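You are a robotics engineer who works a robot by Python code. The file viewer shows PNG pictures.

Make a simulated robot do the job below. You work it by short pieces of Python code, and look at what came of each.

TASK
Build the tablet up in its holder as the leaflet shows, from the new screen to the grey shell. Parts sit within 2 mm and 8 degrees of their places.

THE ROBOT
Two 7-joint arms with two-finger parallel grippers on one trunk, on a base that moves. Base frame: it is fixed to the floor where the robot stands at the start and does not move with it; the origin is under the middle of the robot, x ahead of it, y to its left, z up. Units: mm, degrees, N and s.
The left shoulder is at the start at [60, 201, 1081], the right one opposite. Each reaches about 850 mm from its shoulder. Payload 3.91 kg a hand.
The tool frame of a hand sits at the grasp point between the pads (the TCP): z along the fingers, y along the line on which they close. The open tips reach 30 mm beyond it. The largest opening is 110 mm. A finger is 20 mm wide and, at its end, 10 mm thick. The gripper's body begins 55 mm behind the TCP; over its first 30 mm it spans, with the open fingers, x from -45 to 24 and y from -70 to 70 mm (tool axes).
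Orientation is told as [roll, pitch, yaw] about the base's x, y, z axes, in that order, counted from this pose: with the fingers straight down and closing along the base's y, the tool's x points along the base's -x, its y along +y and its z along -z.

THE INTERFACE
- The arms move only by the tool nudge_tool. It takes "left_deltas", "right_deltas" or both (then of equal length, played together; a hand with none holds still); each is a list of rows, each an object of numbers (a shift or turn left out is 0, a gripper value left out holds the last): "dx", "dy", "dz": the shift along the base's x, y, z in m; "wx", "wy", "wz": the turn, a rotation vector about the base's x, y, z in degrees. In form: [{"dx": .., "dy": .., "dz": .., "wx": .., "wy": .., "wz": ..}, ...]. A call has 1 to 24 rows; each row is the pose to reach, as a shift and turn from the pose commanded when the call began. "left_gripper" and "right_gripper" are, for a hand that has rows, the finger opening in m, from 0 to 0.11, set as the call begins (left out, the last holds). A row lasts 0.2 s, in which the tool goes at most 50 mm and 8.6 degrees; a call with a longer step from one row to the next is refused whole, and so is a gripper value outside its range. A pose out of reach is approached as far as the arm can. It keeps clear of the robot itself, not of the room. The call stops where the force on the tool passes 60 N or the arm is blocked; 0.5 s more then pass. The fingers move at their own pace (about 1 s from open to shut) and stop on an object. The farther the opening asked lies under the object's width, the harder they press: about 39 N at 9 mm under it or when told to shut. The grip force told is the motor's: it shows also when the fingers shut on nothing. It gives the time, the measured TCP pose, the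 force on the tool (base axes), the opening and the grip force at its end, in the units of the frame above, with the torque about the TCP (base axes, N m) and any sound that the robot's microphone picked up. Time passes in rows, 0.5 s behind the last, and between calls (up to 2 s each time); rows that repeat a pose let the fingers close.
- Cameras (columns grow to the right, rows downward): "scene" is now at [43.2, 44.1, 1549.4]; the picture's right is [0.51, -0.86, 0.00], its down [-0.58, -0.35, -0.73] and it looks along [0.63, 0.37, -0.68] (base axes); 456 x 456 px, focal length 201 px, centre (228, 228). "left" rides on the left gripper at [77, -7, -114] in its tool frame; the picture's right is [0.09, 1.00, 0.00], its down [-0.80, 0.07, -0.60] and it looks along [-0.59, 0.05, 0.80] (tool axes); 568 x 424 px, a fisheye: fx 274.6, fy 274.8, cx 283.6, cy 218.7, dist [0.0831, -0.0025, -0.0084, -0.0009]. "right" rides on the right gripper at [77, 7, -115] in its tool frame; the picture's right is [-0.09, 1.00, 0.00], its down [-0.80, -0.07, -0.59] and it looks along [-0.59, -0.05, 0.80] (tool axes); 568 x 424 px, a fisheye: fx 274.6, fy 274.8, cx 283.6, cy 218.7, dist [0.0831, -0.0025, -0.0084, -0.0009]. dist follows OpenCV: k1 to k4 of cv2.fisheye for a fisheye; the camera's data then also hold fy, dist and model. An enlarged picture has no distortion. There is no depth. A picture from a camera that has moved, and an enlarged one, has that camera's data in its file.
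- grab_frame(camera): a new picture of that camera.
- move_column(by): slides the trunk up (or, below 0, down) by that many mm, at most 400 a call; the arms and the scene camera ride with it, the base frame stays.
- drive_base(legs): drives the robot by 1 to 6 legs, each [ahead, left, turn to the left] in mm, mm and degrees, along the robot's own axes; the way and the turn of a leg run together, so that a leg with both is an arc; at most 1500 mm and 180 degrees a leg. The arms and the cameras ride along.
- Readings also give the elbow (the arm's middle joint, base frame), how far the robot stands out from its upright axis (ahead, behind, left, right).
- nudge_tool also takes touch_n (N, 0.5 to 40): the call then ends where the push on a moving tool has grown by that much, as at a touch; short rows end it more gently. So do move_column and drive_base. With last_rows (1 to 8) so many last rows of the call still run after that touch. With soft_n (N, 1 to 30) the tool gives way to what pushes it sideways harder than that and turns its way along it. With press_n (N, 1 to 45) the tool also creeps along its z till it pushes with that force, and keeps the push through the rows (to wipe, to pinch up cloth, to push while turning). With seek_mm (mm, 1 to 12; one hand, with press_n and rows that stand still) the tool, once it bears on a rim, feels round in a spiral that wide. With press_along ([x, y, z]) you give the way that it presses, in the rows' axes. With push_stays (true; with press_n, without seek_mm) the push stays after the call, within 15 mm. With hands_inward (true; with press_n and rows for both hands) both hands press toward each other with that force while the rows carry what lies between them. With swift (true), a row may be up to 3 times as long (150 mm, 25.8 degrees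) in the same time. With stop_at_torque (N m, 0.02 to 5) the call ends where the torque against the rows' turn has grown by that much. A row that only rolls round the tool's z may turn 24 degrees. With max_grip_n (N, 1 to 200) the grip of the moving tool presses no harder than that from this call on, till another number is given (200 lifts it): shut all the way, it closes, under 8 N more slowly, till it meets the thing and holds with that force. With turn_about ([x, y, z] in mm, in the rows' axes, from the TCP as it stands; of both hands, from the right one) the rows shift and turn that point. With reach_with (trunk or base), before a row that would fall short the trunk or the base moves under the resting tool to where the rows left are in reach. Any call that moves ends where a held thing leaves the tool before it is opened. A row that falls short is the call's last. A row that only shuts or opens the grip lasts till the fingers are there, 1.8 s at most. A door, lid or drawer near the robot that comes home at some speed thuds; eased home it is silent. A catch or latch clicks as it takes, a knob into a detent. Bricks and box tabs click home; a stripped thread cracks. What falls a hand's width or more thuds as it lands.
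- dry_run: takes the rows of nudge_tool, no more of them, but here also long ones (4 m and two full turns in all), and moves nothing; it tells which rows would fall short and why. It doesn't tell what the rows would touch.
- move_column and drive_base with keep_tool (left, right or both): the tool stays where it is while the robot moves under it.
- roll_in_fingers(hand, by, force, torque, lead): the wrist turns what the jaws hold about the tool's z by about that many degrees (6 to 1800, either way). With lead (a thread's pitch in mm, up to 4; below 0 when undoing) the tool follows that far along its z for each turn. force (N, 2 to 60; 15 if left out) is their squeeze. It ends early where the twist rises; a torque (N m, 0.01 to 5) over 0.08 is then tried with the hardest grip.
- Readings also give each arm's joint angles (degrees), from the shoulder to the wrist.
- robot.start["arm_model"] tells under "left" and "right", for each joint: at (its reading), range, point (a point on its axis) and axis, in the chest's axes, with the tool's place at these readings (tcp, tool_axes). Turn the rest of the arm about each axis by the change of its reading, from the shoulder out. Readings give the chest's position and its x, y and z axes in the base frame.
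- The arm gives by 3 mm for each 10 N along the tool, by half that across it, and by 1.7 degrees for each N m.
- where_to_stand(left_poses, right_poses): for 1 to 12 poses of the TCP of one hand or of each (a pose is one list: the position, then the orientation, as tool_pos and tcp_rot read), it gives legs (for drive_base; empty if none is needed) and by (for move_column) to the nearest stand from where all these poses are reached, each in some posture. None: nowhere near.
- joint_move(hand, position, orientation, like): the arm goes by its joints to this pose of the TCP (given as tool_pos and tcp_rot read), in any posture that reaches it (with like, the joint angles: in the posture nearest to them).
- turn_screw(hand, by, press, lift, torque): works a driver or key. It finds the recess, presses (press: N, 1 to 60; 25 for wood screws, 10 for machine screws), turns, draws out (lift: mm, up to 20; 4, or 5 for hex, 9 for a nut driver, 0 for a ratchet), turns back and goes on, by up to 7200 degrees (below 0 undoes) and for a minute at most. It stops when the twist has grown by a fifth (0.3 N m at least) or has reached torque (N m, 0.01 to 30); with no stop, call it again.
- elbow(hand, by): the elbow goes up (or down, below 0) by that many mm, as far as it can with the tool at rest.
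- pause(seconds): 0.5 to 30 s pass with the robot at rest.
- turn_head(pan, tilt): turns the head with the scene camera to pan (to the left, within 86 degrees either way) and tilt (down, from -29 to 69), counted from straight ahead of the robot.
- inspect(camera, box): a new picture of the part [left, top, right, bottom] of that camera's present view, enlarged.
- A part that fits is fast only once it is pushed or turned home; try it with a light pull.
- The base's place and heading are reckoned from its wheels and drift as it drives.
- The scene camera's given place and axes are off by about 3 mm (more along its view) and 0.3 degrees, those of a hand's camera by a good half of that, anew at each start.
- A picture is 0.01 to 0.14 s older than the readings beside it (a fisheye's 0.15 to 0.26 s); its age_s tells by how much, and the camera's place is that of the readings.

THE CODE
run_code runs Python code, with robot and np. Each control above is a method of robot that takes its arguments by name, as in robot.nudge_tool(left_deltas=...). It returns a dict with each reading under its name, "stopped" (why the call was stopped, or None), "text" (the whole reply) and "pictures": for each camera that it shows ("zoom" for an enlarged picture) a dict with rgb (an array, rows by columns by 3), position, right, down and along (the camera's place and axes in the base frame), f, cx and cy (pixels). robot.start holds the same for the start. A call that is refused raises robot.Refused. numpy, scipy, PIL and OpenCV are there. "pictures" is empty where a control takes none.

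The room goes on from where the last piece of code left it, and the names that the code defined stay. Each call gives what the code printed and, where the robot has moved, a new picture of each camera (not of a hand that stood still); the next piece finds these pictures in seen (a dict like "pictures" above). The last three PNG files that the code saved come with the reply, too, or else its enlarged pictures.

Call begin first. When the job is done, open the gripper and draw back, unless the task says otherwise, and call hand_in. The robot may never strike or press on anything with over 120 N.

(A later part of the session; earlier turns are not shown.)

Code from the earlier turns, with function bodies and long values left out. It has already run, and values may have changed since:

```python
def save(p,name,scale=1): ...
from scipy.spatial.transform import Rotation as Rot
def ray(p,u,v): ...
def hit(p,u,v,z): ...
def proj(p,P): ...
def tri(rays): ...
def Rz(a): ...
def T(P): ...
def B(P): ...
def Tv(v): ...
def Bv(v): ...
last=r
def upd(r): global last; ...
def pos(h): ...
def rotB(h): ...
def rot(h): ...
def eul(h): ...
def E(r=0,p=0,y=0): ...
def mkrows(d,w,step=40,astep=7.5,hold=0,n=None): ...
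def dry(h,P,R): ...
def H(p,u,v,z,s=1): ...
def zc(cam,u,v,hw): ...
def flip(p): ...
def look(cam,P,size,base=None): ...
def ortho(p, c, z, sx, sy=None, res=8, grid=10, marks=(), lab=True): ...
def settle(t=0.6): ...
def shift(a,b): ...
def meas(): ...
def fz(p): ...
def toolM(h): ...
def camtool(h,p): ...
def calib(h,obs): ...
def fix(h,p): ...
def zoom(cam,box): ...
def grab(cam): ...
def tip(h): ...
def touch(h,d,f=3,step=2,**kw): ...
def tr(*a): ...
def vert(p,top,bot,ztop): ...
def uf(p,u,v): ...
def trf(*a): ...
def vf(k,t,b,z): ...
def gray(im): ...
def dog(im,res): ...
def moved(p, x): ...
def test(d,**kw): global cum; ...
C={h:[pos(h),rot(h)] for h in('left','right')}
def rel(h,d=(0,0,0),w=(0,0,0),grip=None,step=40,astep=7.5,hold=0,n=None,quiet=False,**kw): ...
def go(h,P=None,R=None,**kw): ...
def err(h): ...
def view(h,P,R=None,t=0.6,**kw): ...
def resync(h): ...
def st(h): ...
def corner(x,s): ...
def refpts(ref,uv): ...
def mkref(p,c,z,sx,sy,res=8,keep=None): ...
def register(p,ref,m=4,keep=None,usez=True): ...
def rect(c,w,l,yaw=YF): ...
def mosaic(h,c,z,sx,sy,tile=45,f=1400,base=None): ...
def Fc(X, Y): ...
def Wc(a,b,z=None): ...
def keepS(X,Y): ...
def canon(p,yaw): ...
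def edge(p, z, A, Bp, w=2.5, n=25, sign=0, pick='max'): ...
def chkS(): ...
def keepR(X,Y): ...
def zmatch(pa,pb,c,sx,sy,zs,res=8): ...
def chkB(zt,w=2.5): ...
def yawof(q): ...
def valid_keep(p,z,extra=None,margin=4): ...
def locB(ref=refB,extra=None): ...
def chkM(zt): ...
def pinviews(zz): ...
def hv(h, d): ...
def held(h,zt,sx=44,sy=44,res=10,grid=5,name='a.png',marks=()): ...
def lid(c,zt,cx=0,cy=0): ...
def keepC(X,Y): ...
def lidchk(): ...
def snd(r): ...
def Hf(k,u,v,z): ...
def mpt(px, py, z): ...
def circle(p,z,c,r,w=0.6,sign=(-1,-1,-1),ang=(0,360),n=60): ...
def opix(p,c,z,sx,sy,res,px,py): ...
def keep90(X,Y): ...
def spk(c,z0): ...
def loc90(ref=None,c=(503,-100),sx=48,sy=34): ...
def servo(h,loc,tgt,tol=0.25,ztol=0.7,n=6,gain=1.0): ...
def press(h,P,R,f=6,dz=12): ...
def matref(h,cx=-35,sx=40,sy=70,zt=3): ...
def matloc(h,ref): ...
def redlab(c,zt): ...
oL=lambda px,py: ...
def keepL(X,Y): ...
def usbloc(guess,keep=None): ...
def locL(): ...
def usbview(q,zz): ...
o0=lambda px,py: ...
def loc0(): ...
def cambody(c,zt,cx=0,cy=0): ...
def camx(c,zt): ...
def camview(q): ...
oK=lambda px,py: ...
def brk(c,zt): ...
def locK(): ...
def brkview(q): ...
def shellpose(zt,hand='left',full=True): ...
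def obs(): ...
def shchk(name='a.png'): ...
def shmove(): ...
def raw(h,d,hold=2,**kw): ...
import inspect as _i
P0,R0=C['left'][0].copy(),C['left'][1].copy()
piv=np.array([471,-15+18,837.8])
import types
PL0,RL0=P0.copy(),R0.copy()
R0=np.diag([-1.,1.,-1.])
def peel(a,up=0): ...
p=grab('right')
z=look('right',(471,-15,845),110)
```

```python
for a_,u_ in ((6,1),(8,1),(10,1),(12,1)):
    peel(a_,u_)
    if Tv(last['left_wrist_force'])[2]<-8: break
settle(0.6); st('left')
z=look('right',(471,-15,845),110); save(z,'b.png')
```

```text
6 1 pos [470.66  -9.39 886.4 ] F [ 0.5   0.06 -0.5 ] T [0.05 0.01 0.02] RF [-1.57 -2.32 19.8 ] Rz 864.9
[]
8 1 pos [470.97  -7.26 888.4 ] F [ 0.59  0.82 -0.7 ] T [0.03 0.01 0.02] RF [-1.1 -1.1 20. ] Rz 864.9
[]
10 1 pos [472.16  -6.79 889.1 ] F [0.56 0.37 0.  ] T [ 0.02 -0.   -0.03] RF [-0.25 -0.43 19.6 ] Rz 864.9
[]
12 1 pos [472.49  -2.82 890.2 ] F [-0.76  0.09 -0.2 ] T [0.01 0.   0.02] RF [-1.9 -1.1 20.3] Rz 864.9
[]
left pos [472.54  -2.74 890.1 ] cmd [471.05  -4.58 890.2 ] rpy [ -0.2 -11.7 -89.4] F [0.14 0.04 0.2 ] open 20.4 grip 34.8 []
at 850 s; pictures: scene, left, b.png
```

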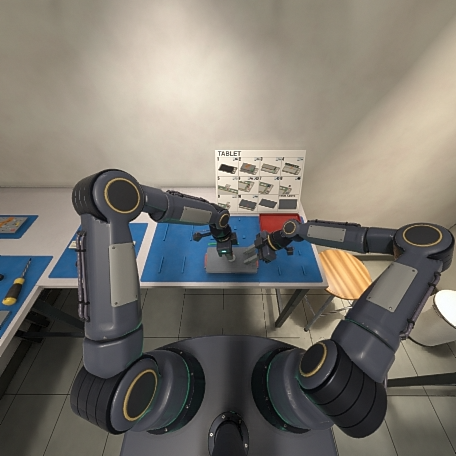

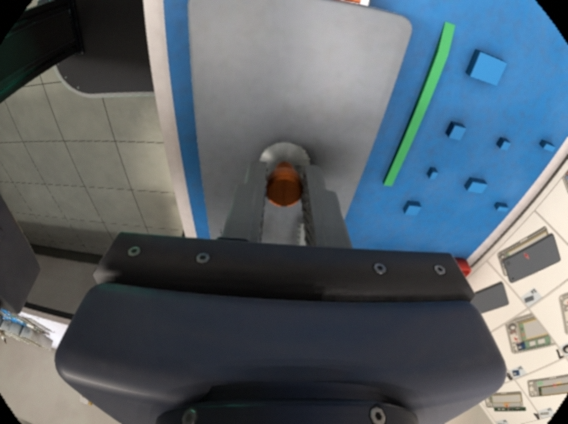

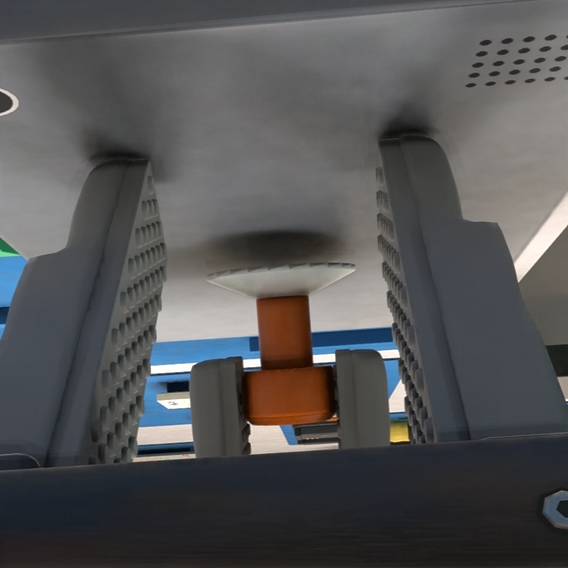

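```python
r=rel('left',(0,0,4),hold=3); st('left')
if Tv(last['left_wrist_force'])[2]>-3:
    r=rel('left',(0,0,10),step=5,hold=3); st('left')
    if Tv(last['left_wrist_force'])[2]>-3:
        go('left',C['left'][0]+[0,0,20],RL0,step=10,astep=4)
settle(0.8); st('left'); st('right')
z=look('right',(471,-15,855),140); save(z,'b.png')
```

```text
left pos [472.19  -4.15 892.9 ] cmd [471.05  -4.58 894.2 ] rpy [ -0.2 -11.5 -89.6] F [-0.02  0.36  0.7 ] open 20.4 grip 34.9 []
left pos [471.28  -4.32 903.6 ] cmd [471.05  -4.58 904.2 ] rpy [ -0.2 -11.5 -89.6] F [ 0.35 -0.2  -1.3 ] open 20.4 grip 34.3 []
left pos [470.53  -2.62 923.7 ] cmd [471.05  -4.58 924.2 ] rpy [ -0.2   0.3 -89.4] F [ 0.18 -0.68 -0.2 ] open 20.4 grip 34.5 []
right pos [470.32 -88.98 864.9 ] cmd [470.   -88.07 866.4 ] rpy [ -0.1 -42.9  90.4] F [-1.34 -0.73 19.6 ] open 35.4 grip 1.7 []
at 854 s; pictures: scene, left, b.png
```

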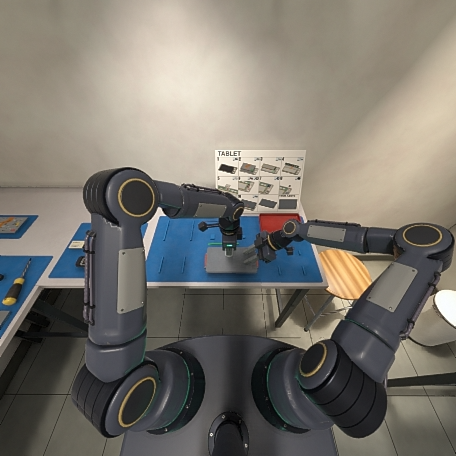

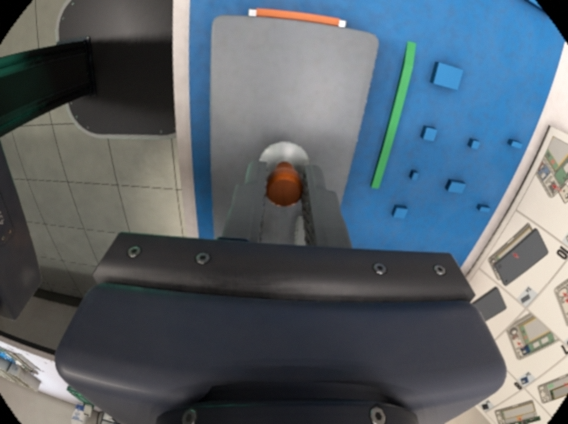

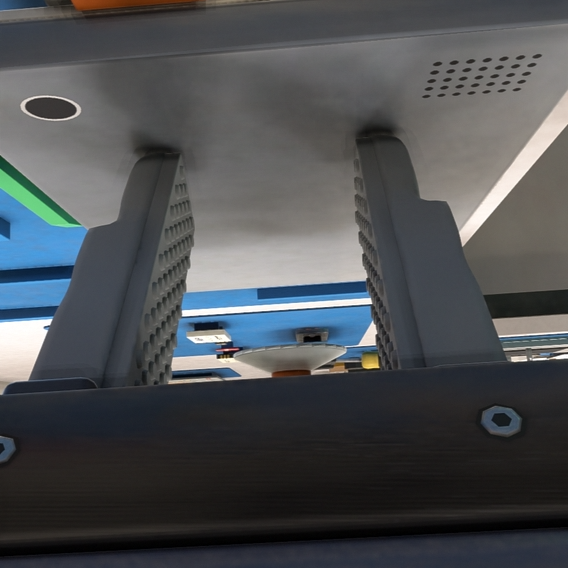

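```python
dry('left',(551,291,900),RL0)
go('left',(500,60,940),RL0,step=25)
go('left',(551,291,900),RL0,step=30)
C['right'][0]=C['right'][0]+[0,0,-8.4]
rel('right',(0,0,12),step=2,hold=2); st('right')
rel('right',(0,0,30),step=10,hold=2); st('right')
settle(0.8); st('left')
save(np.zeros((8,8,3),np.uint8),'x.png')
```

```text
right pos [469.97 -88.78 870.2 ] cmd [470.   -88.07 870.  ] rpy [  0.1 -42.2  90.2] F [-0.91 -0.17 -0.1 ] open 35.9 grip 0.1 []
right pos [469.51 -88.98 899.8 ] cmd [470.   -88.07 900.  ] rpy [  0.1 -42.2  90.1] F [ 0.42 -0.47  0.  ] open 35.9 grip 0.0 []
left pos [551.69 293.36 898.1 ] cmd [551. 291. 900.] rpy [  0.2   0.2 -89.5] F [ 0.93  0.62 -0.5 ] open 20.4 grip 34.8 []
at 860 s; pictures: scene, right, left, x.png
```

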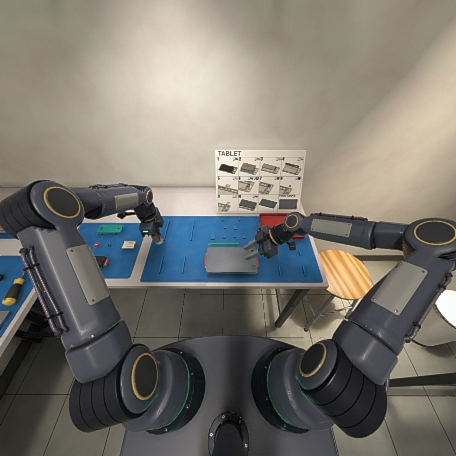

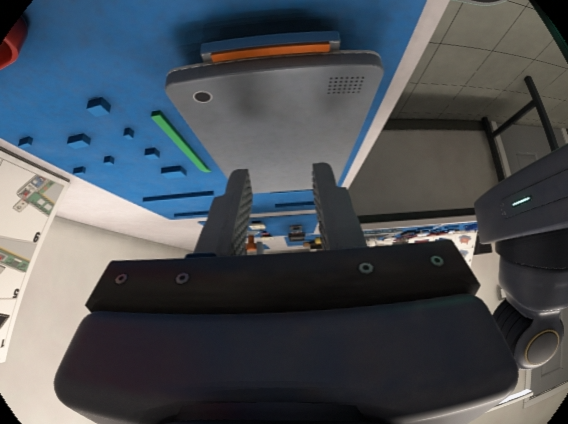

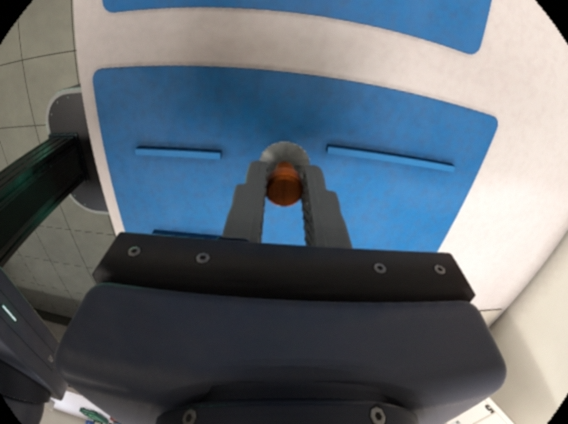

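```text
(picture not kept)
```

```python
go('left',(550.5,289.5,860),RL0,step=10,hold=2); settle(0.6); st('left')
r=touch('left',(0,0,-12),f=2.0,step=1); st('left')
settle(0.8); st('left')
z=look('left',(551,291,805),110); save(z,'b.png')
s=look('scene',(551,291,820),140); save(s,'c.png')
```

```text
left pos [550.84 289.69 860.  ] cmd [550.5 289.5 860. ] rpy [  0.2   0.2 -89.5] F [ 0.09 -0.05 -1.6 ] open 20.4 grip 35.0 []
STOPPED stopped in row 10 (left hand): the force on the tool changed by as much as was asked; the commanded pose now lies on the row's line, as far along as the tool got
left pos [549.12 290.11 851.  ] cmd [550.5 289.5 851. ] rpy [  0.2   0.2 -89.5] F [ 0.58  0.01 -0.7 ] open 20.4 grip 34.2 []
left pos [549.21 290.06 851.1 ] cmd [550.5 289.5 851. ] rpy [  0.2   0.2 -89.5] F [-0.18 -0.71 -0.2 ] open 20.4 grip 35.1 []
at 866 s; pictures: scene, left, b.png, c.png
```

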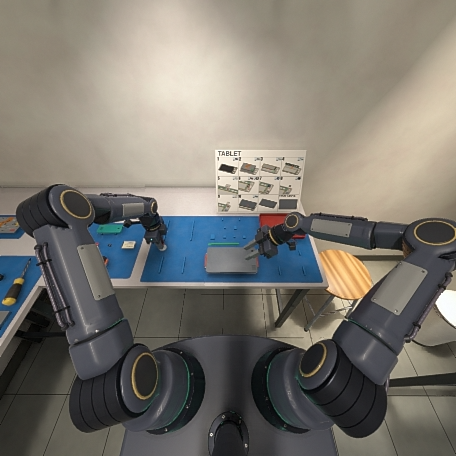

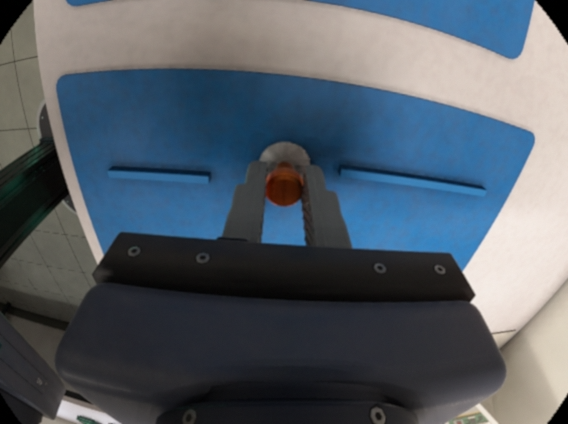

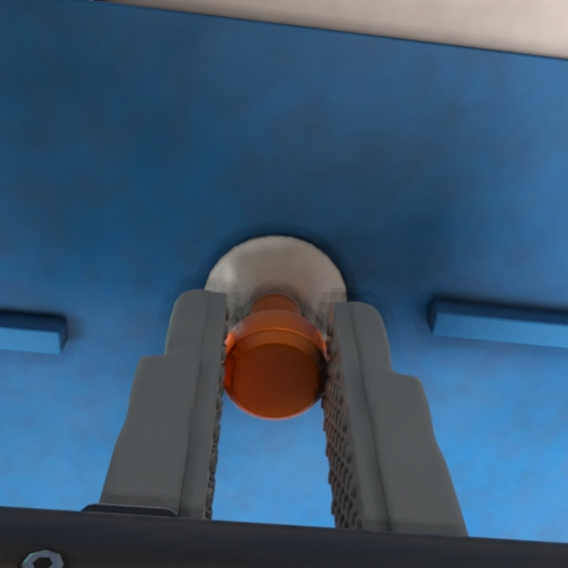

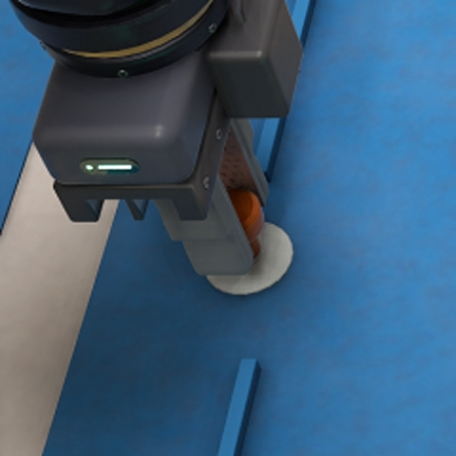

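```python
rel('left',(0,0,-1.0),hold=4); st('left'); print(Tv(last['left_mean force']))
F=Tv(last['left_mean force'])[2]
if F<0.5:
    rel('left',(0,0,-0.8),hold=4); st('left'); print(Tv(last['left_mean force']))
save(np.zeros((8,8,3),np.uint8),'x.png')
```

```text
left pos [549.11 290.69 850.8 ] cmd [550.5 289.5 850. ] rpy [  0.2   0.  -89.5] F [-0.16 -0.48  1.2 ] open 20.4 grip 34.5 []
[-0.11 -1.38  1.52]
at 867 s; pictures: scene, x.png
```

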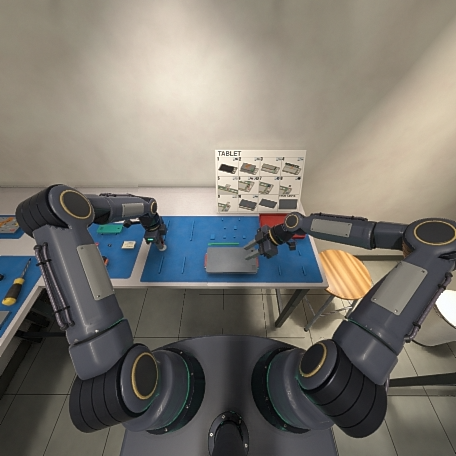

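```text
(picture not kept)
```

```python
rel('left',(0,0,0.3),grip=30,hold=5); st('left')
rel('left',(0,0,0),grip=60,hold=4,n=1); st('left')
rel('left',(0,0,70),step=15,hold=1); settle(0.8); st('left')
s=look('scene',(551,291,820),140); save(s,'c.png')
```

```text
left pos [550.66 290.37 851.1 ] cmd [550.5 289.5 850.3] rpy [  0.1   0.  -89.5] F [-0.25  0.37  0.5 ] open 30.4 grip 0.1 []
left pos [550.9  290.58 851.5 ] cmd [550.5 289.5 850.3] rpy [ -0.1   0.1 -89.6] F [-0.27 -0.07 -0.2 ] open 59.6 grip 0.0 []
left pos [551.06 291.07 920.3 ] cmd [550.5 289.5 920.3] rpy [ -0.1   0.1 -89.6] F [-0.51 -0.28  0.2 ] open 59.6 grip 0.1 []
at 873 s; pictures: scene, left, c.png
```

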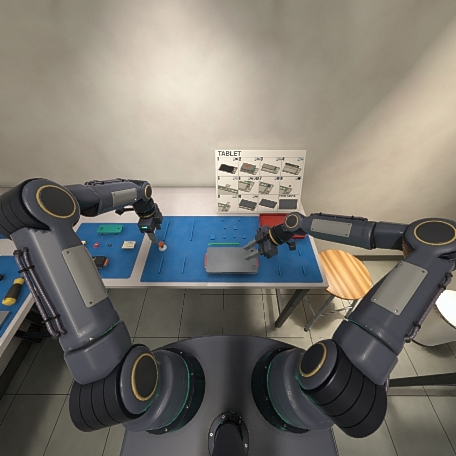

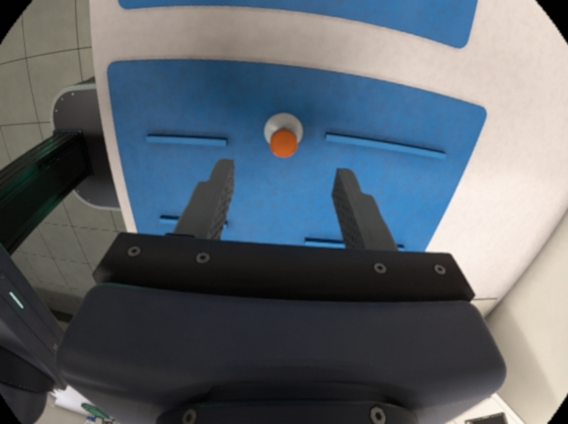

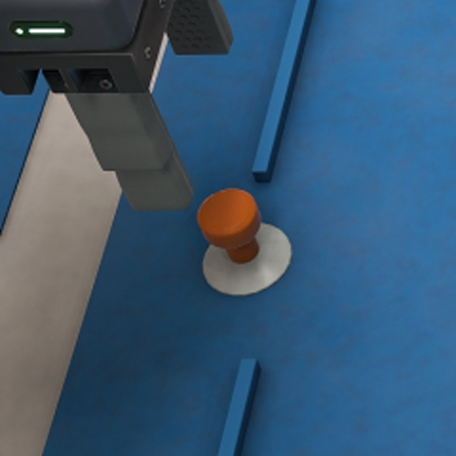

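```python
RLt=E(0,0,-90)@E(0,-42,0)
dry('right',(470,-165,880),C['right'][1]); dry('left',(470,140,885),RLt)
go('right',(470,-165,900),grip=90,step=25); go('right',(470,-165,880),step=10)
go('left',(470,170,950),RL0,grip=90,step=30); go('left',(470,140,930),RLt,step=20); go('left',(470,140,885),step=15)
settle(0.9); st('left'); st('right')
pr=grab('right'); pl=grab('left')
ims=[look('right',P,45,pr) for P in ((420,-110,831),(470,-114,831),(520,-110,831))]+[look('left',P,45,pl) for P in ((422,85,831),(471,87,831),(520,85,831))]
rows=[np.hstack([fz(p) for p in ims[:3]]),np.hstack([fz(p) for p in ims[3:]])]
save(np.vstack(rows),'m.png')
```

```text
left pos [470.22 140.05 886.4 ] cmd [470. 140. 885.] rpy [ -0.2 -42.  -89.8] F [-0.36 -0.02 -0.1 ] open 90.7 grip 0.1 []
right pos [ 469.77 -165.34  879.1 ] cmd [ 470. -165.  880.] rpy [  0.2 -42.2  90.1] F [-0.58  0.8   0.8 ] open 90.1 grip 0.0 []
at 880 s; pictures: scene, right, left, m.png
```

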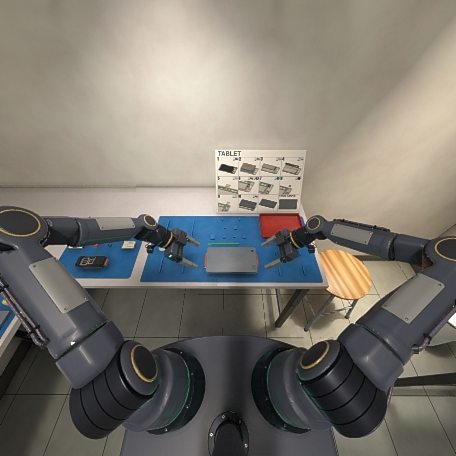

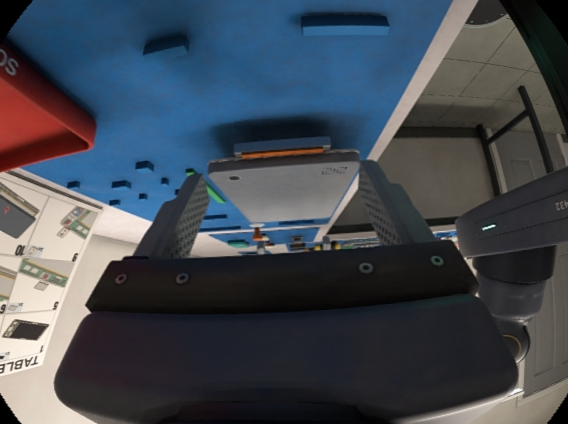

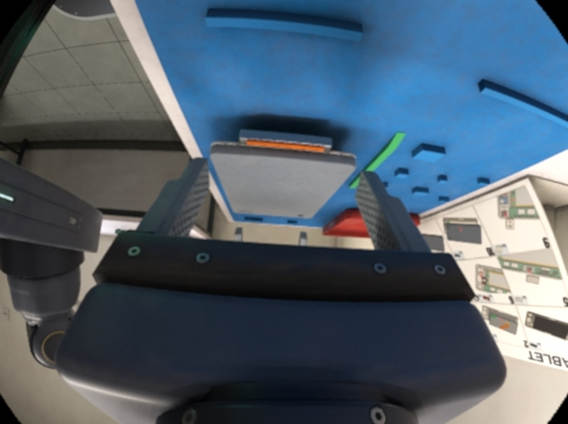

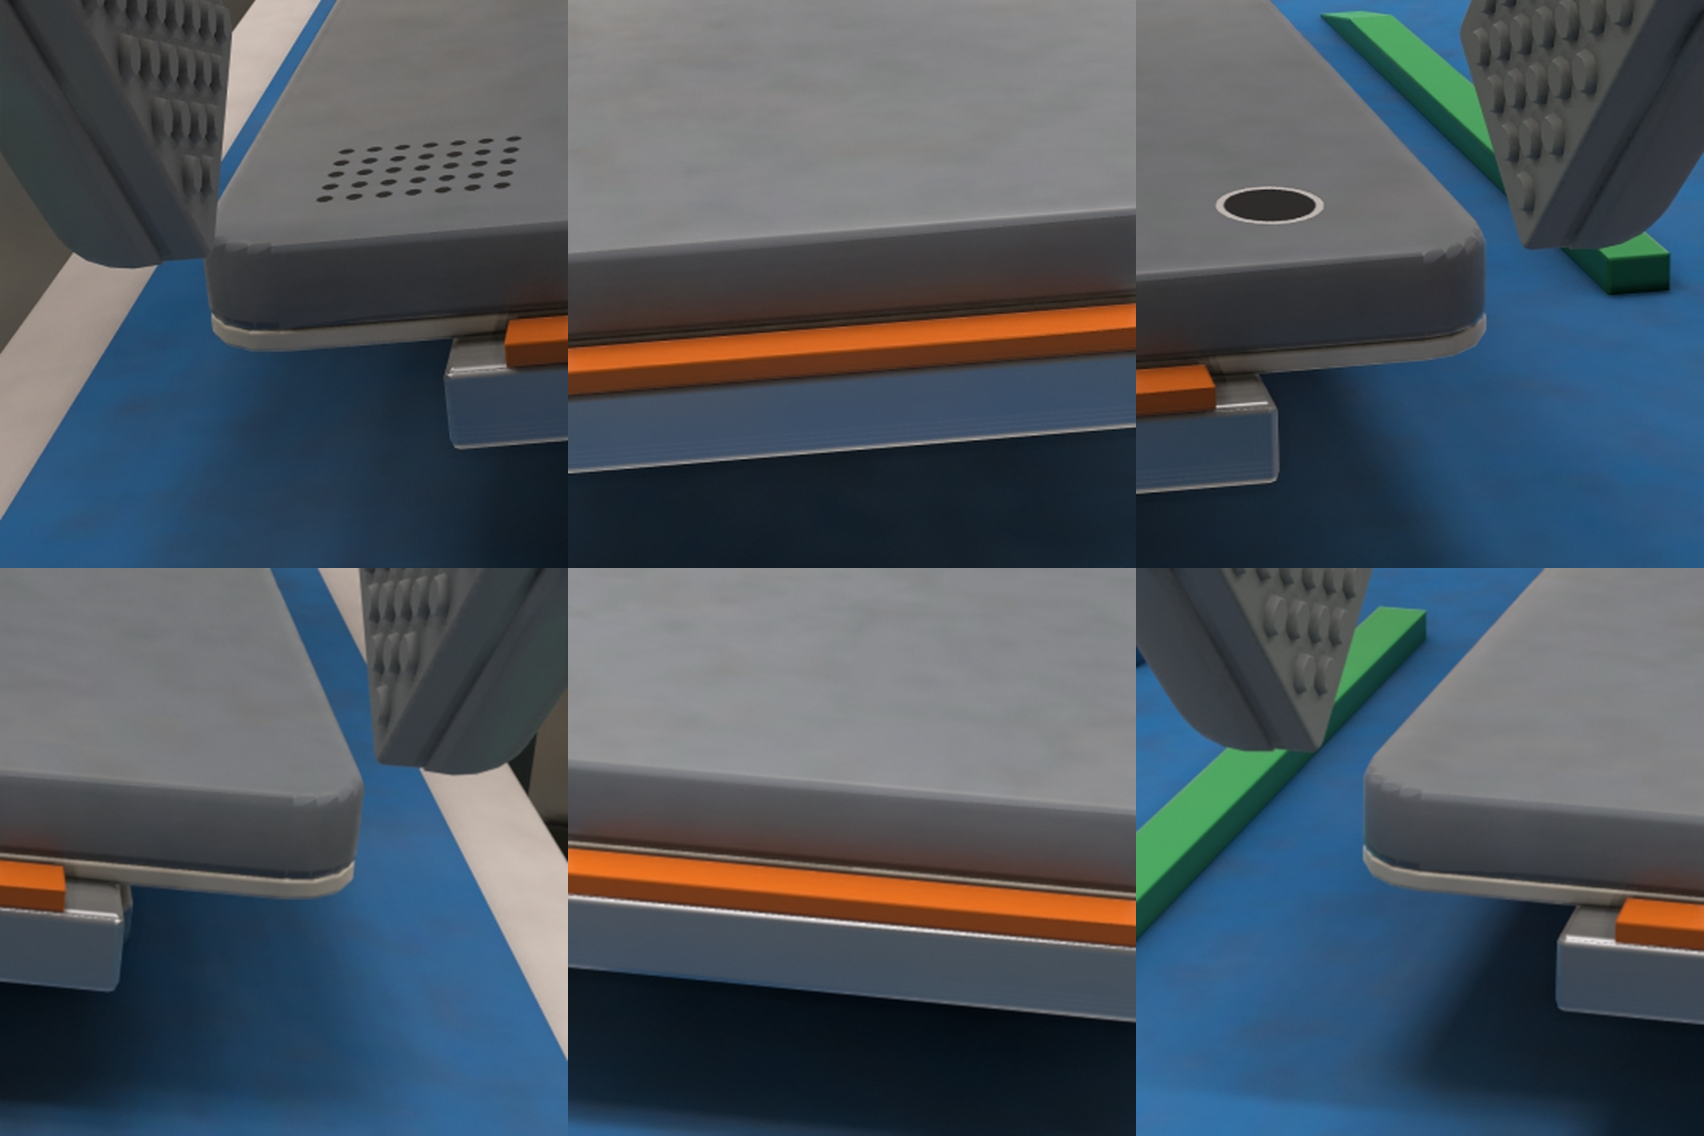

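```python
rel('left',(0,20,110),step=25); rel('right',(0,-20,110),step=25)
dry('left',(420,230,1030),C['left'][1]); dry('right',(420,-240,1030),C['right'][1])
go('left',(420,230,1030),step=30,grip=100); go('right',(420,-240,1030),step=30,grip=100)
settle(1.5); st('left'); st('right')
s=zoom('scene',[130,140,340,300]); save(s,'c.png',2)
s2=look('scene',(470,-13,835),240); save(s2,'d.png',1.5)
p0=robot.start['pictures']['scene']; save(p0,'e.png',1.5)
```

```text
left pos [ 419.68  229.51 1031.8 ] cmd [ 420.  230. 1030.] rpy [ -0.2 -41.9 -89.5] F [-0.23  0.6  -0.2 ] open 100.5 grip 0.0 []
right pos [ 419.84 -239.62 1029.5 ] cmd [ 420. -240. 1030.] rpy [  0.3 -42.2  90. ] F [ 0.22 -0.01 -0.7 ] open 100.4 grip 0.1 []
at 887 s; pictures: scene, right, left, c.png, d.png, e.png
```

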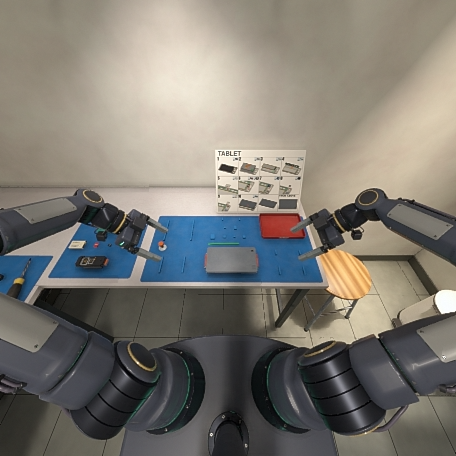

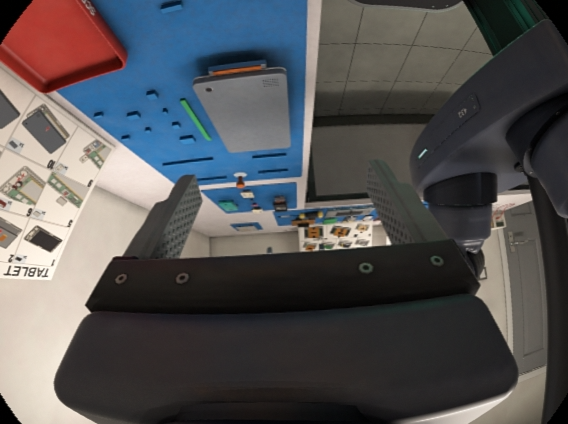

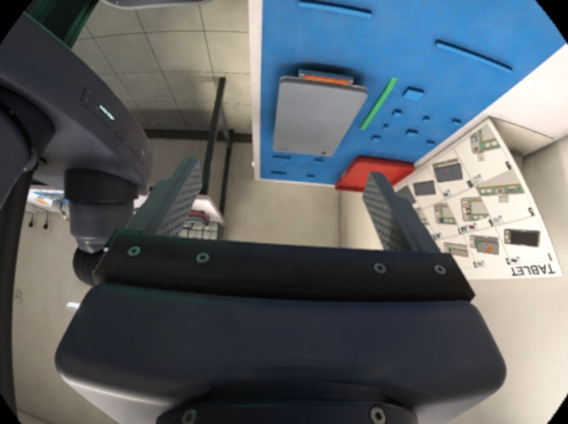

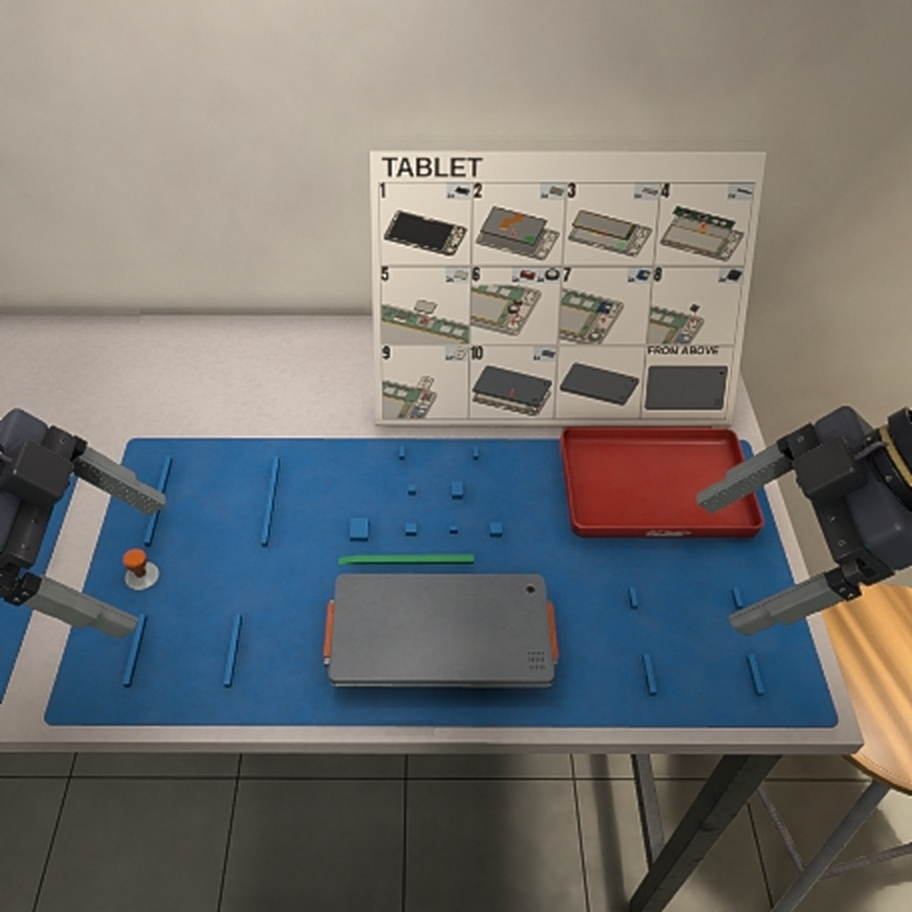

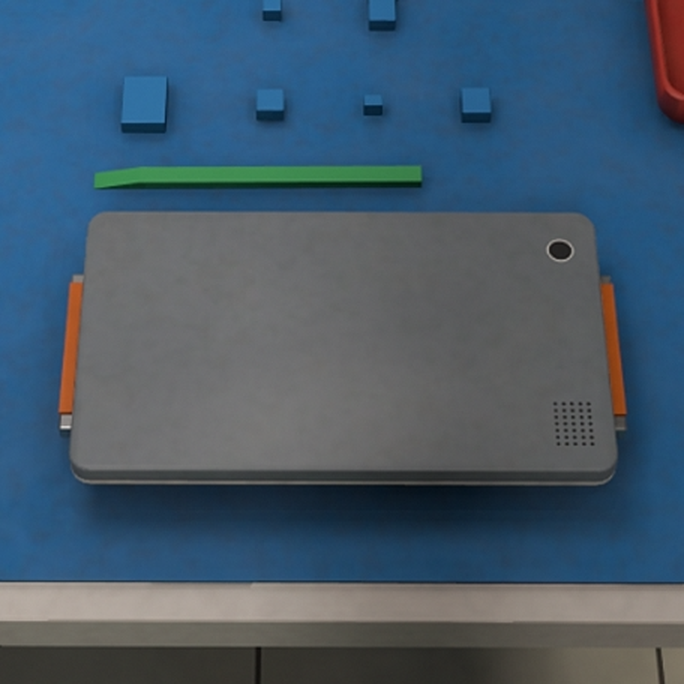

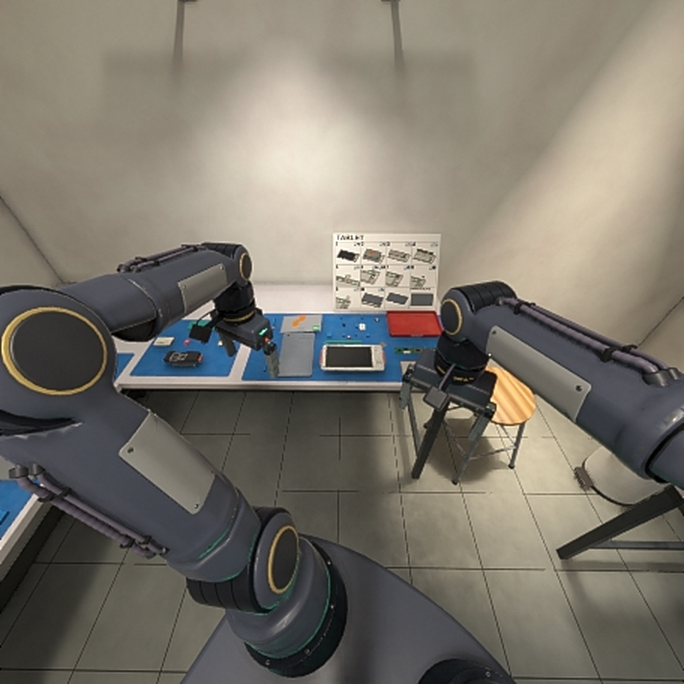

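Request:
hand_in()

```text
Handed in.
```

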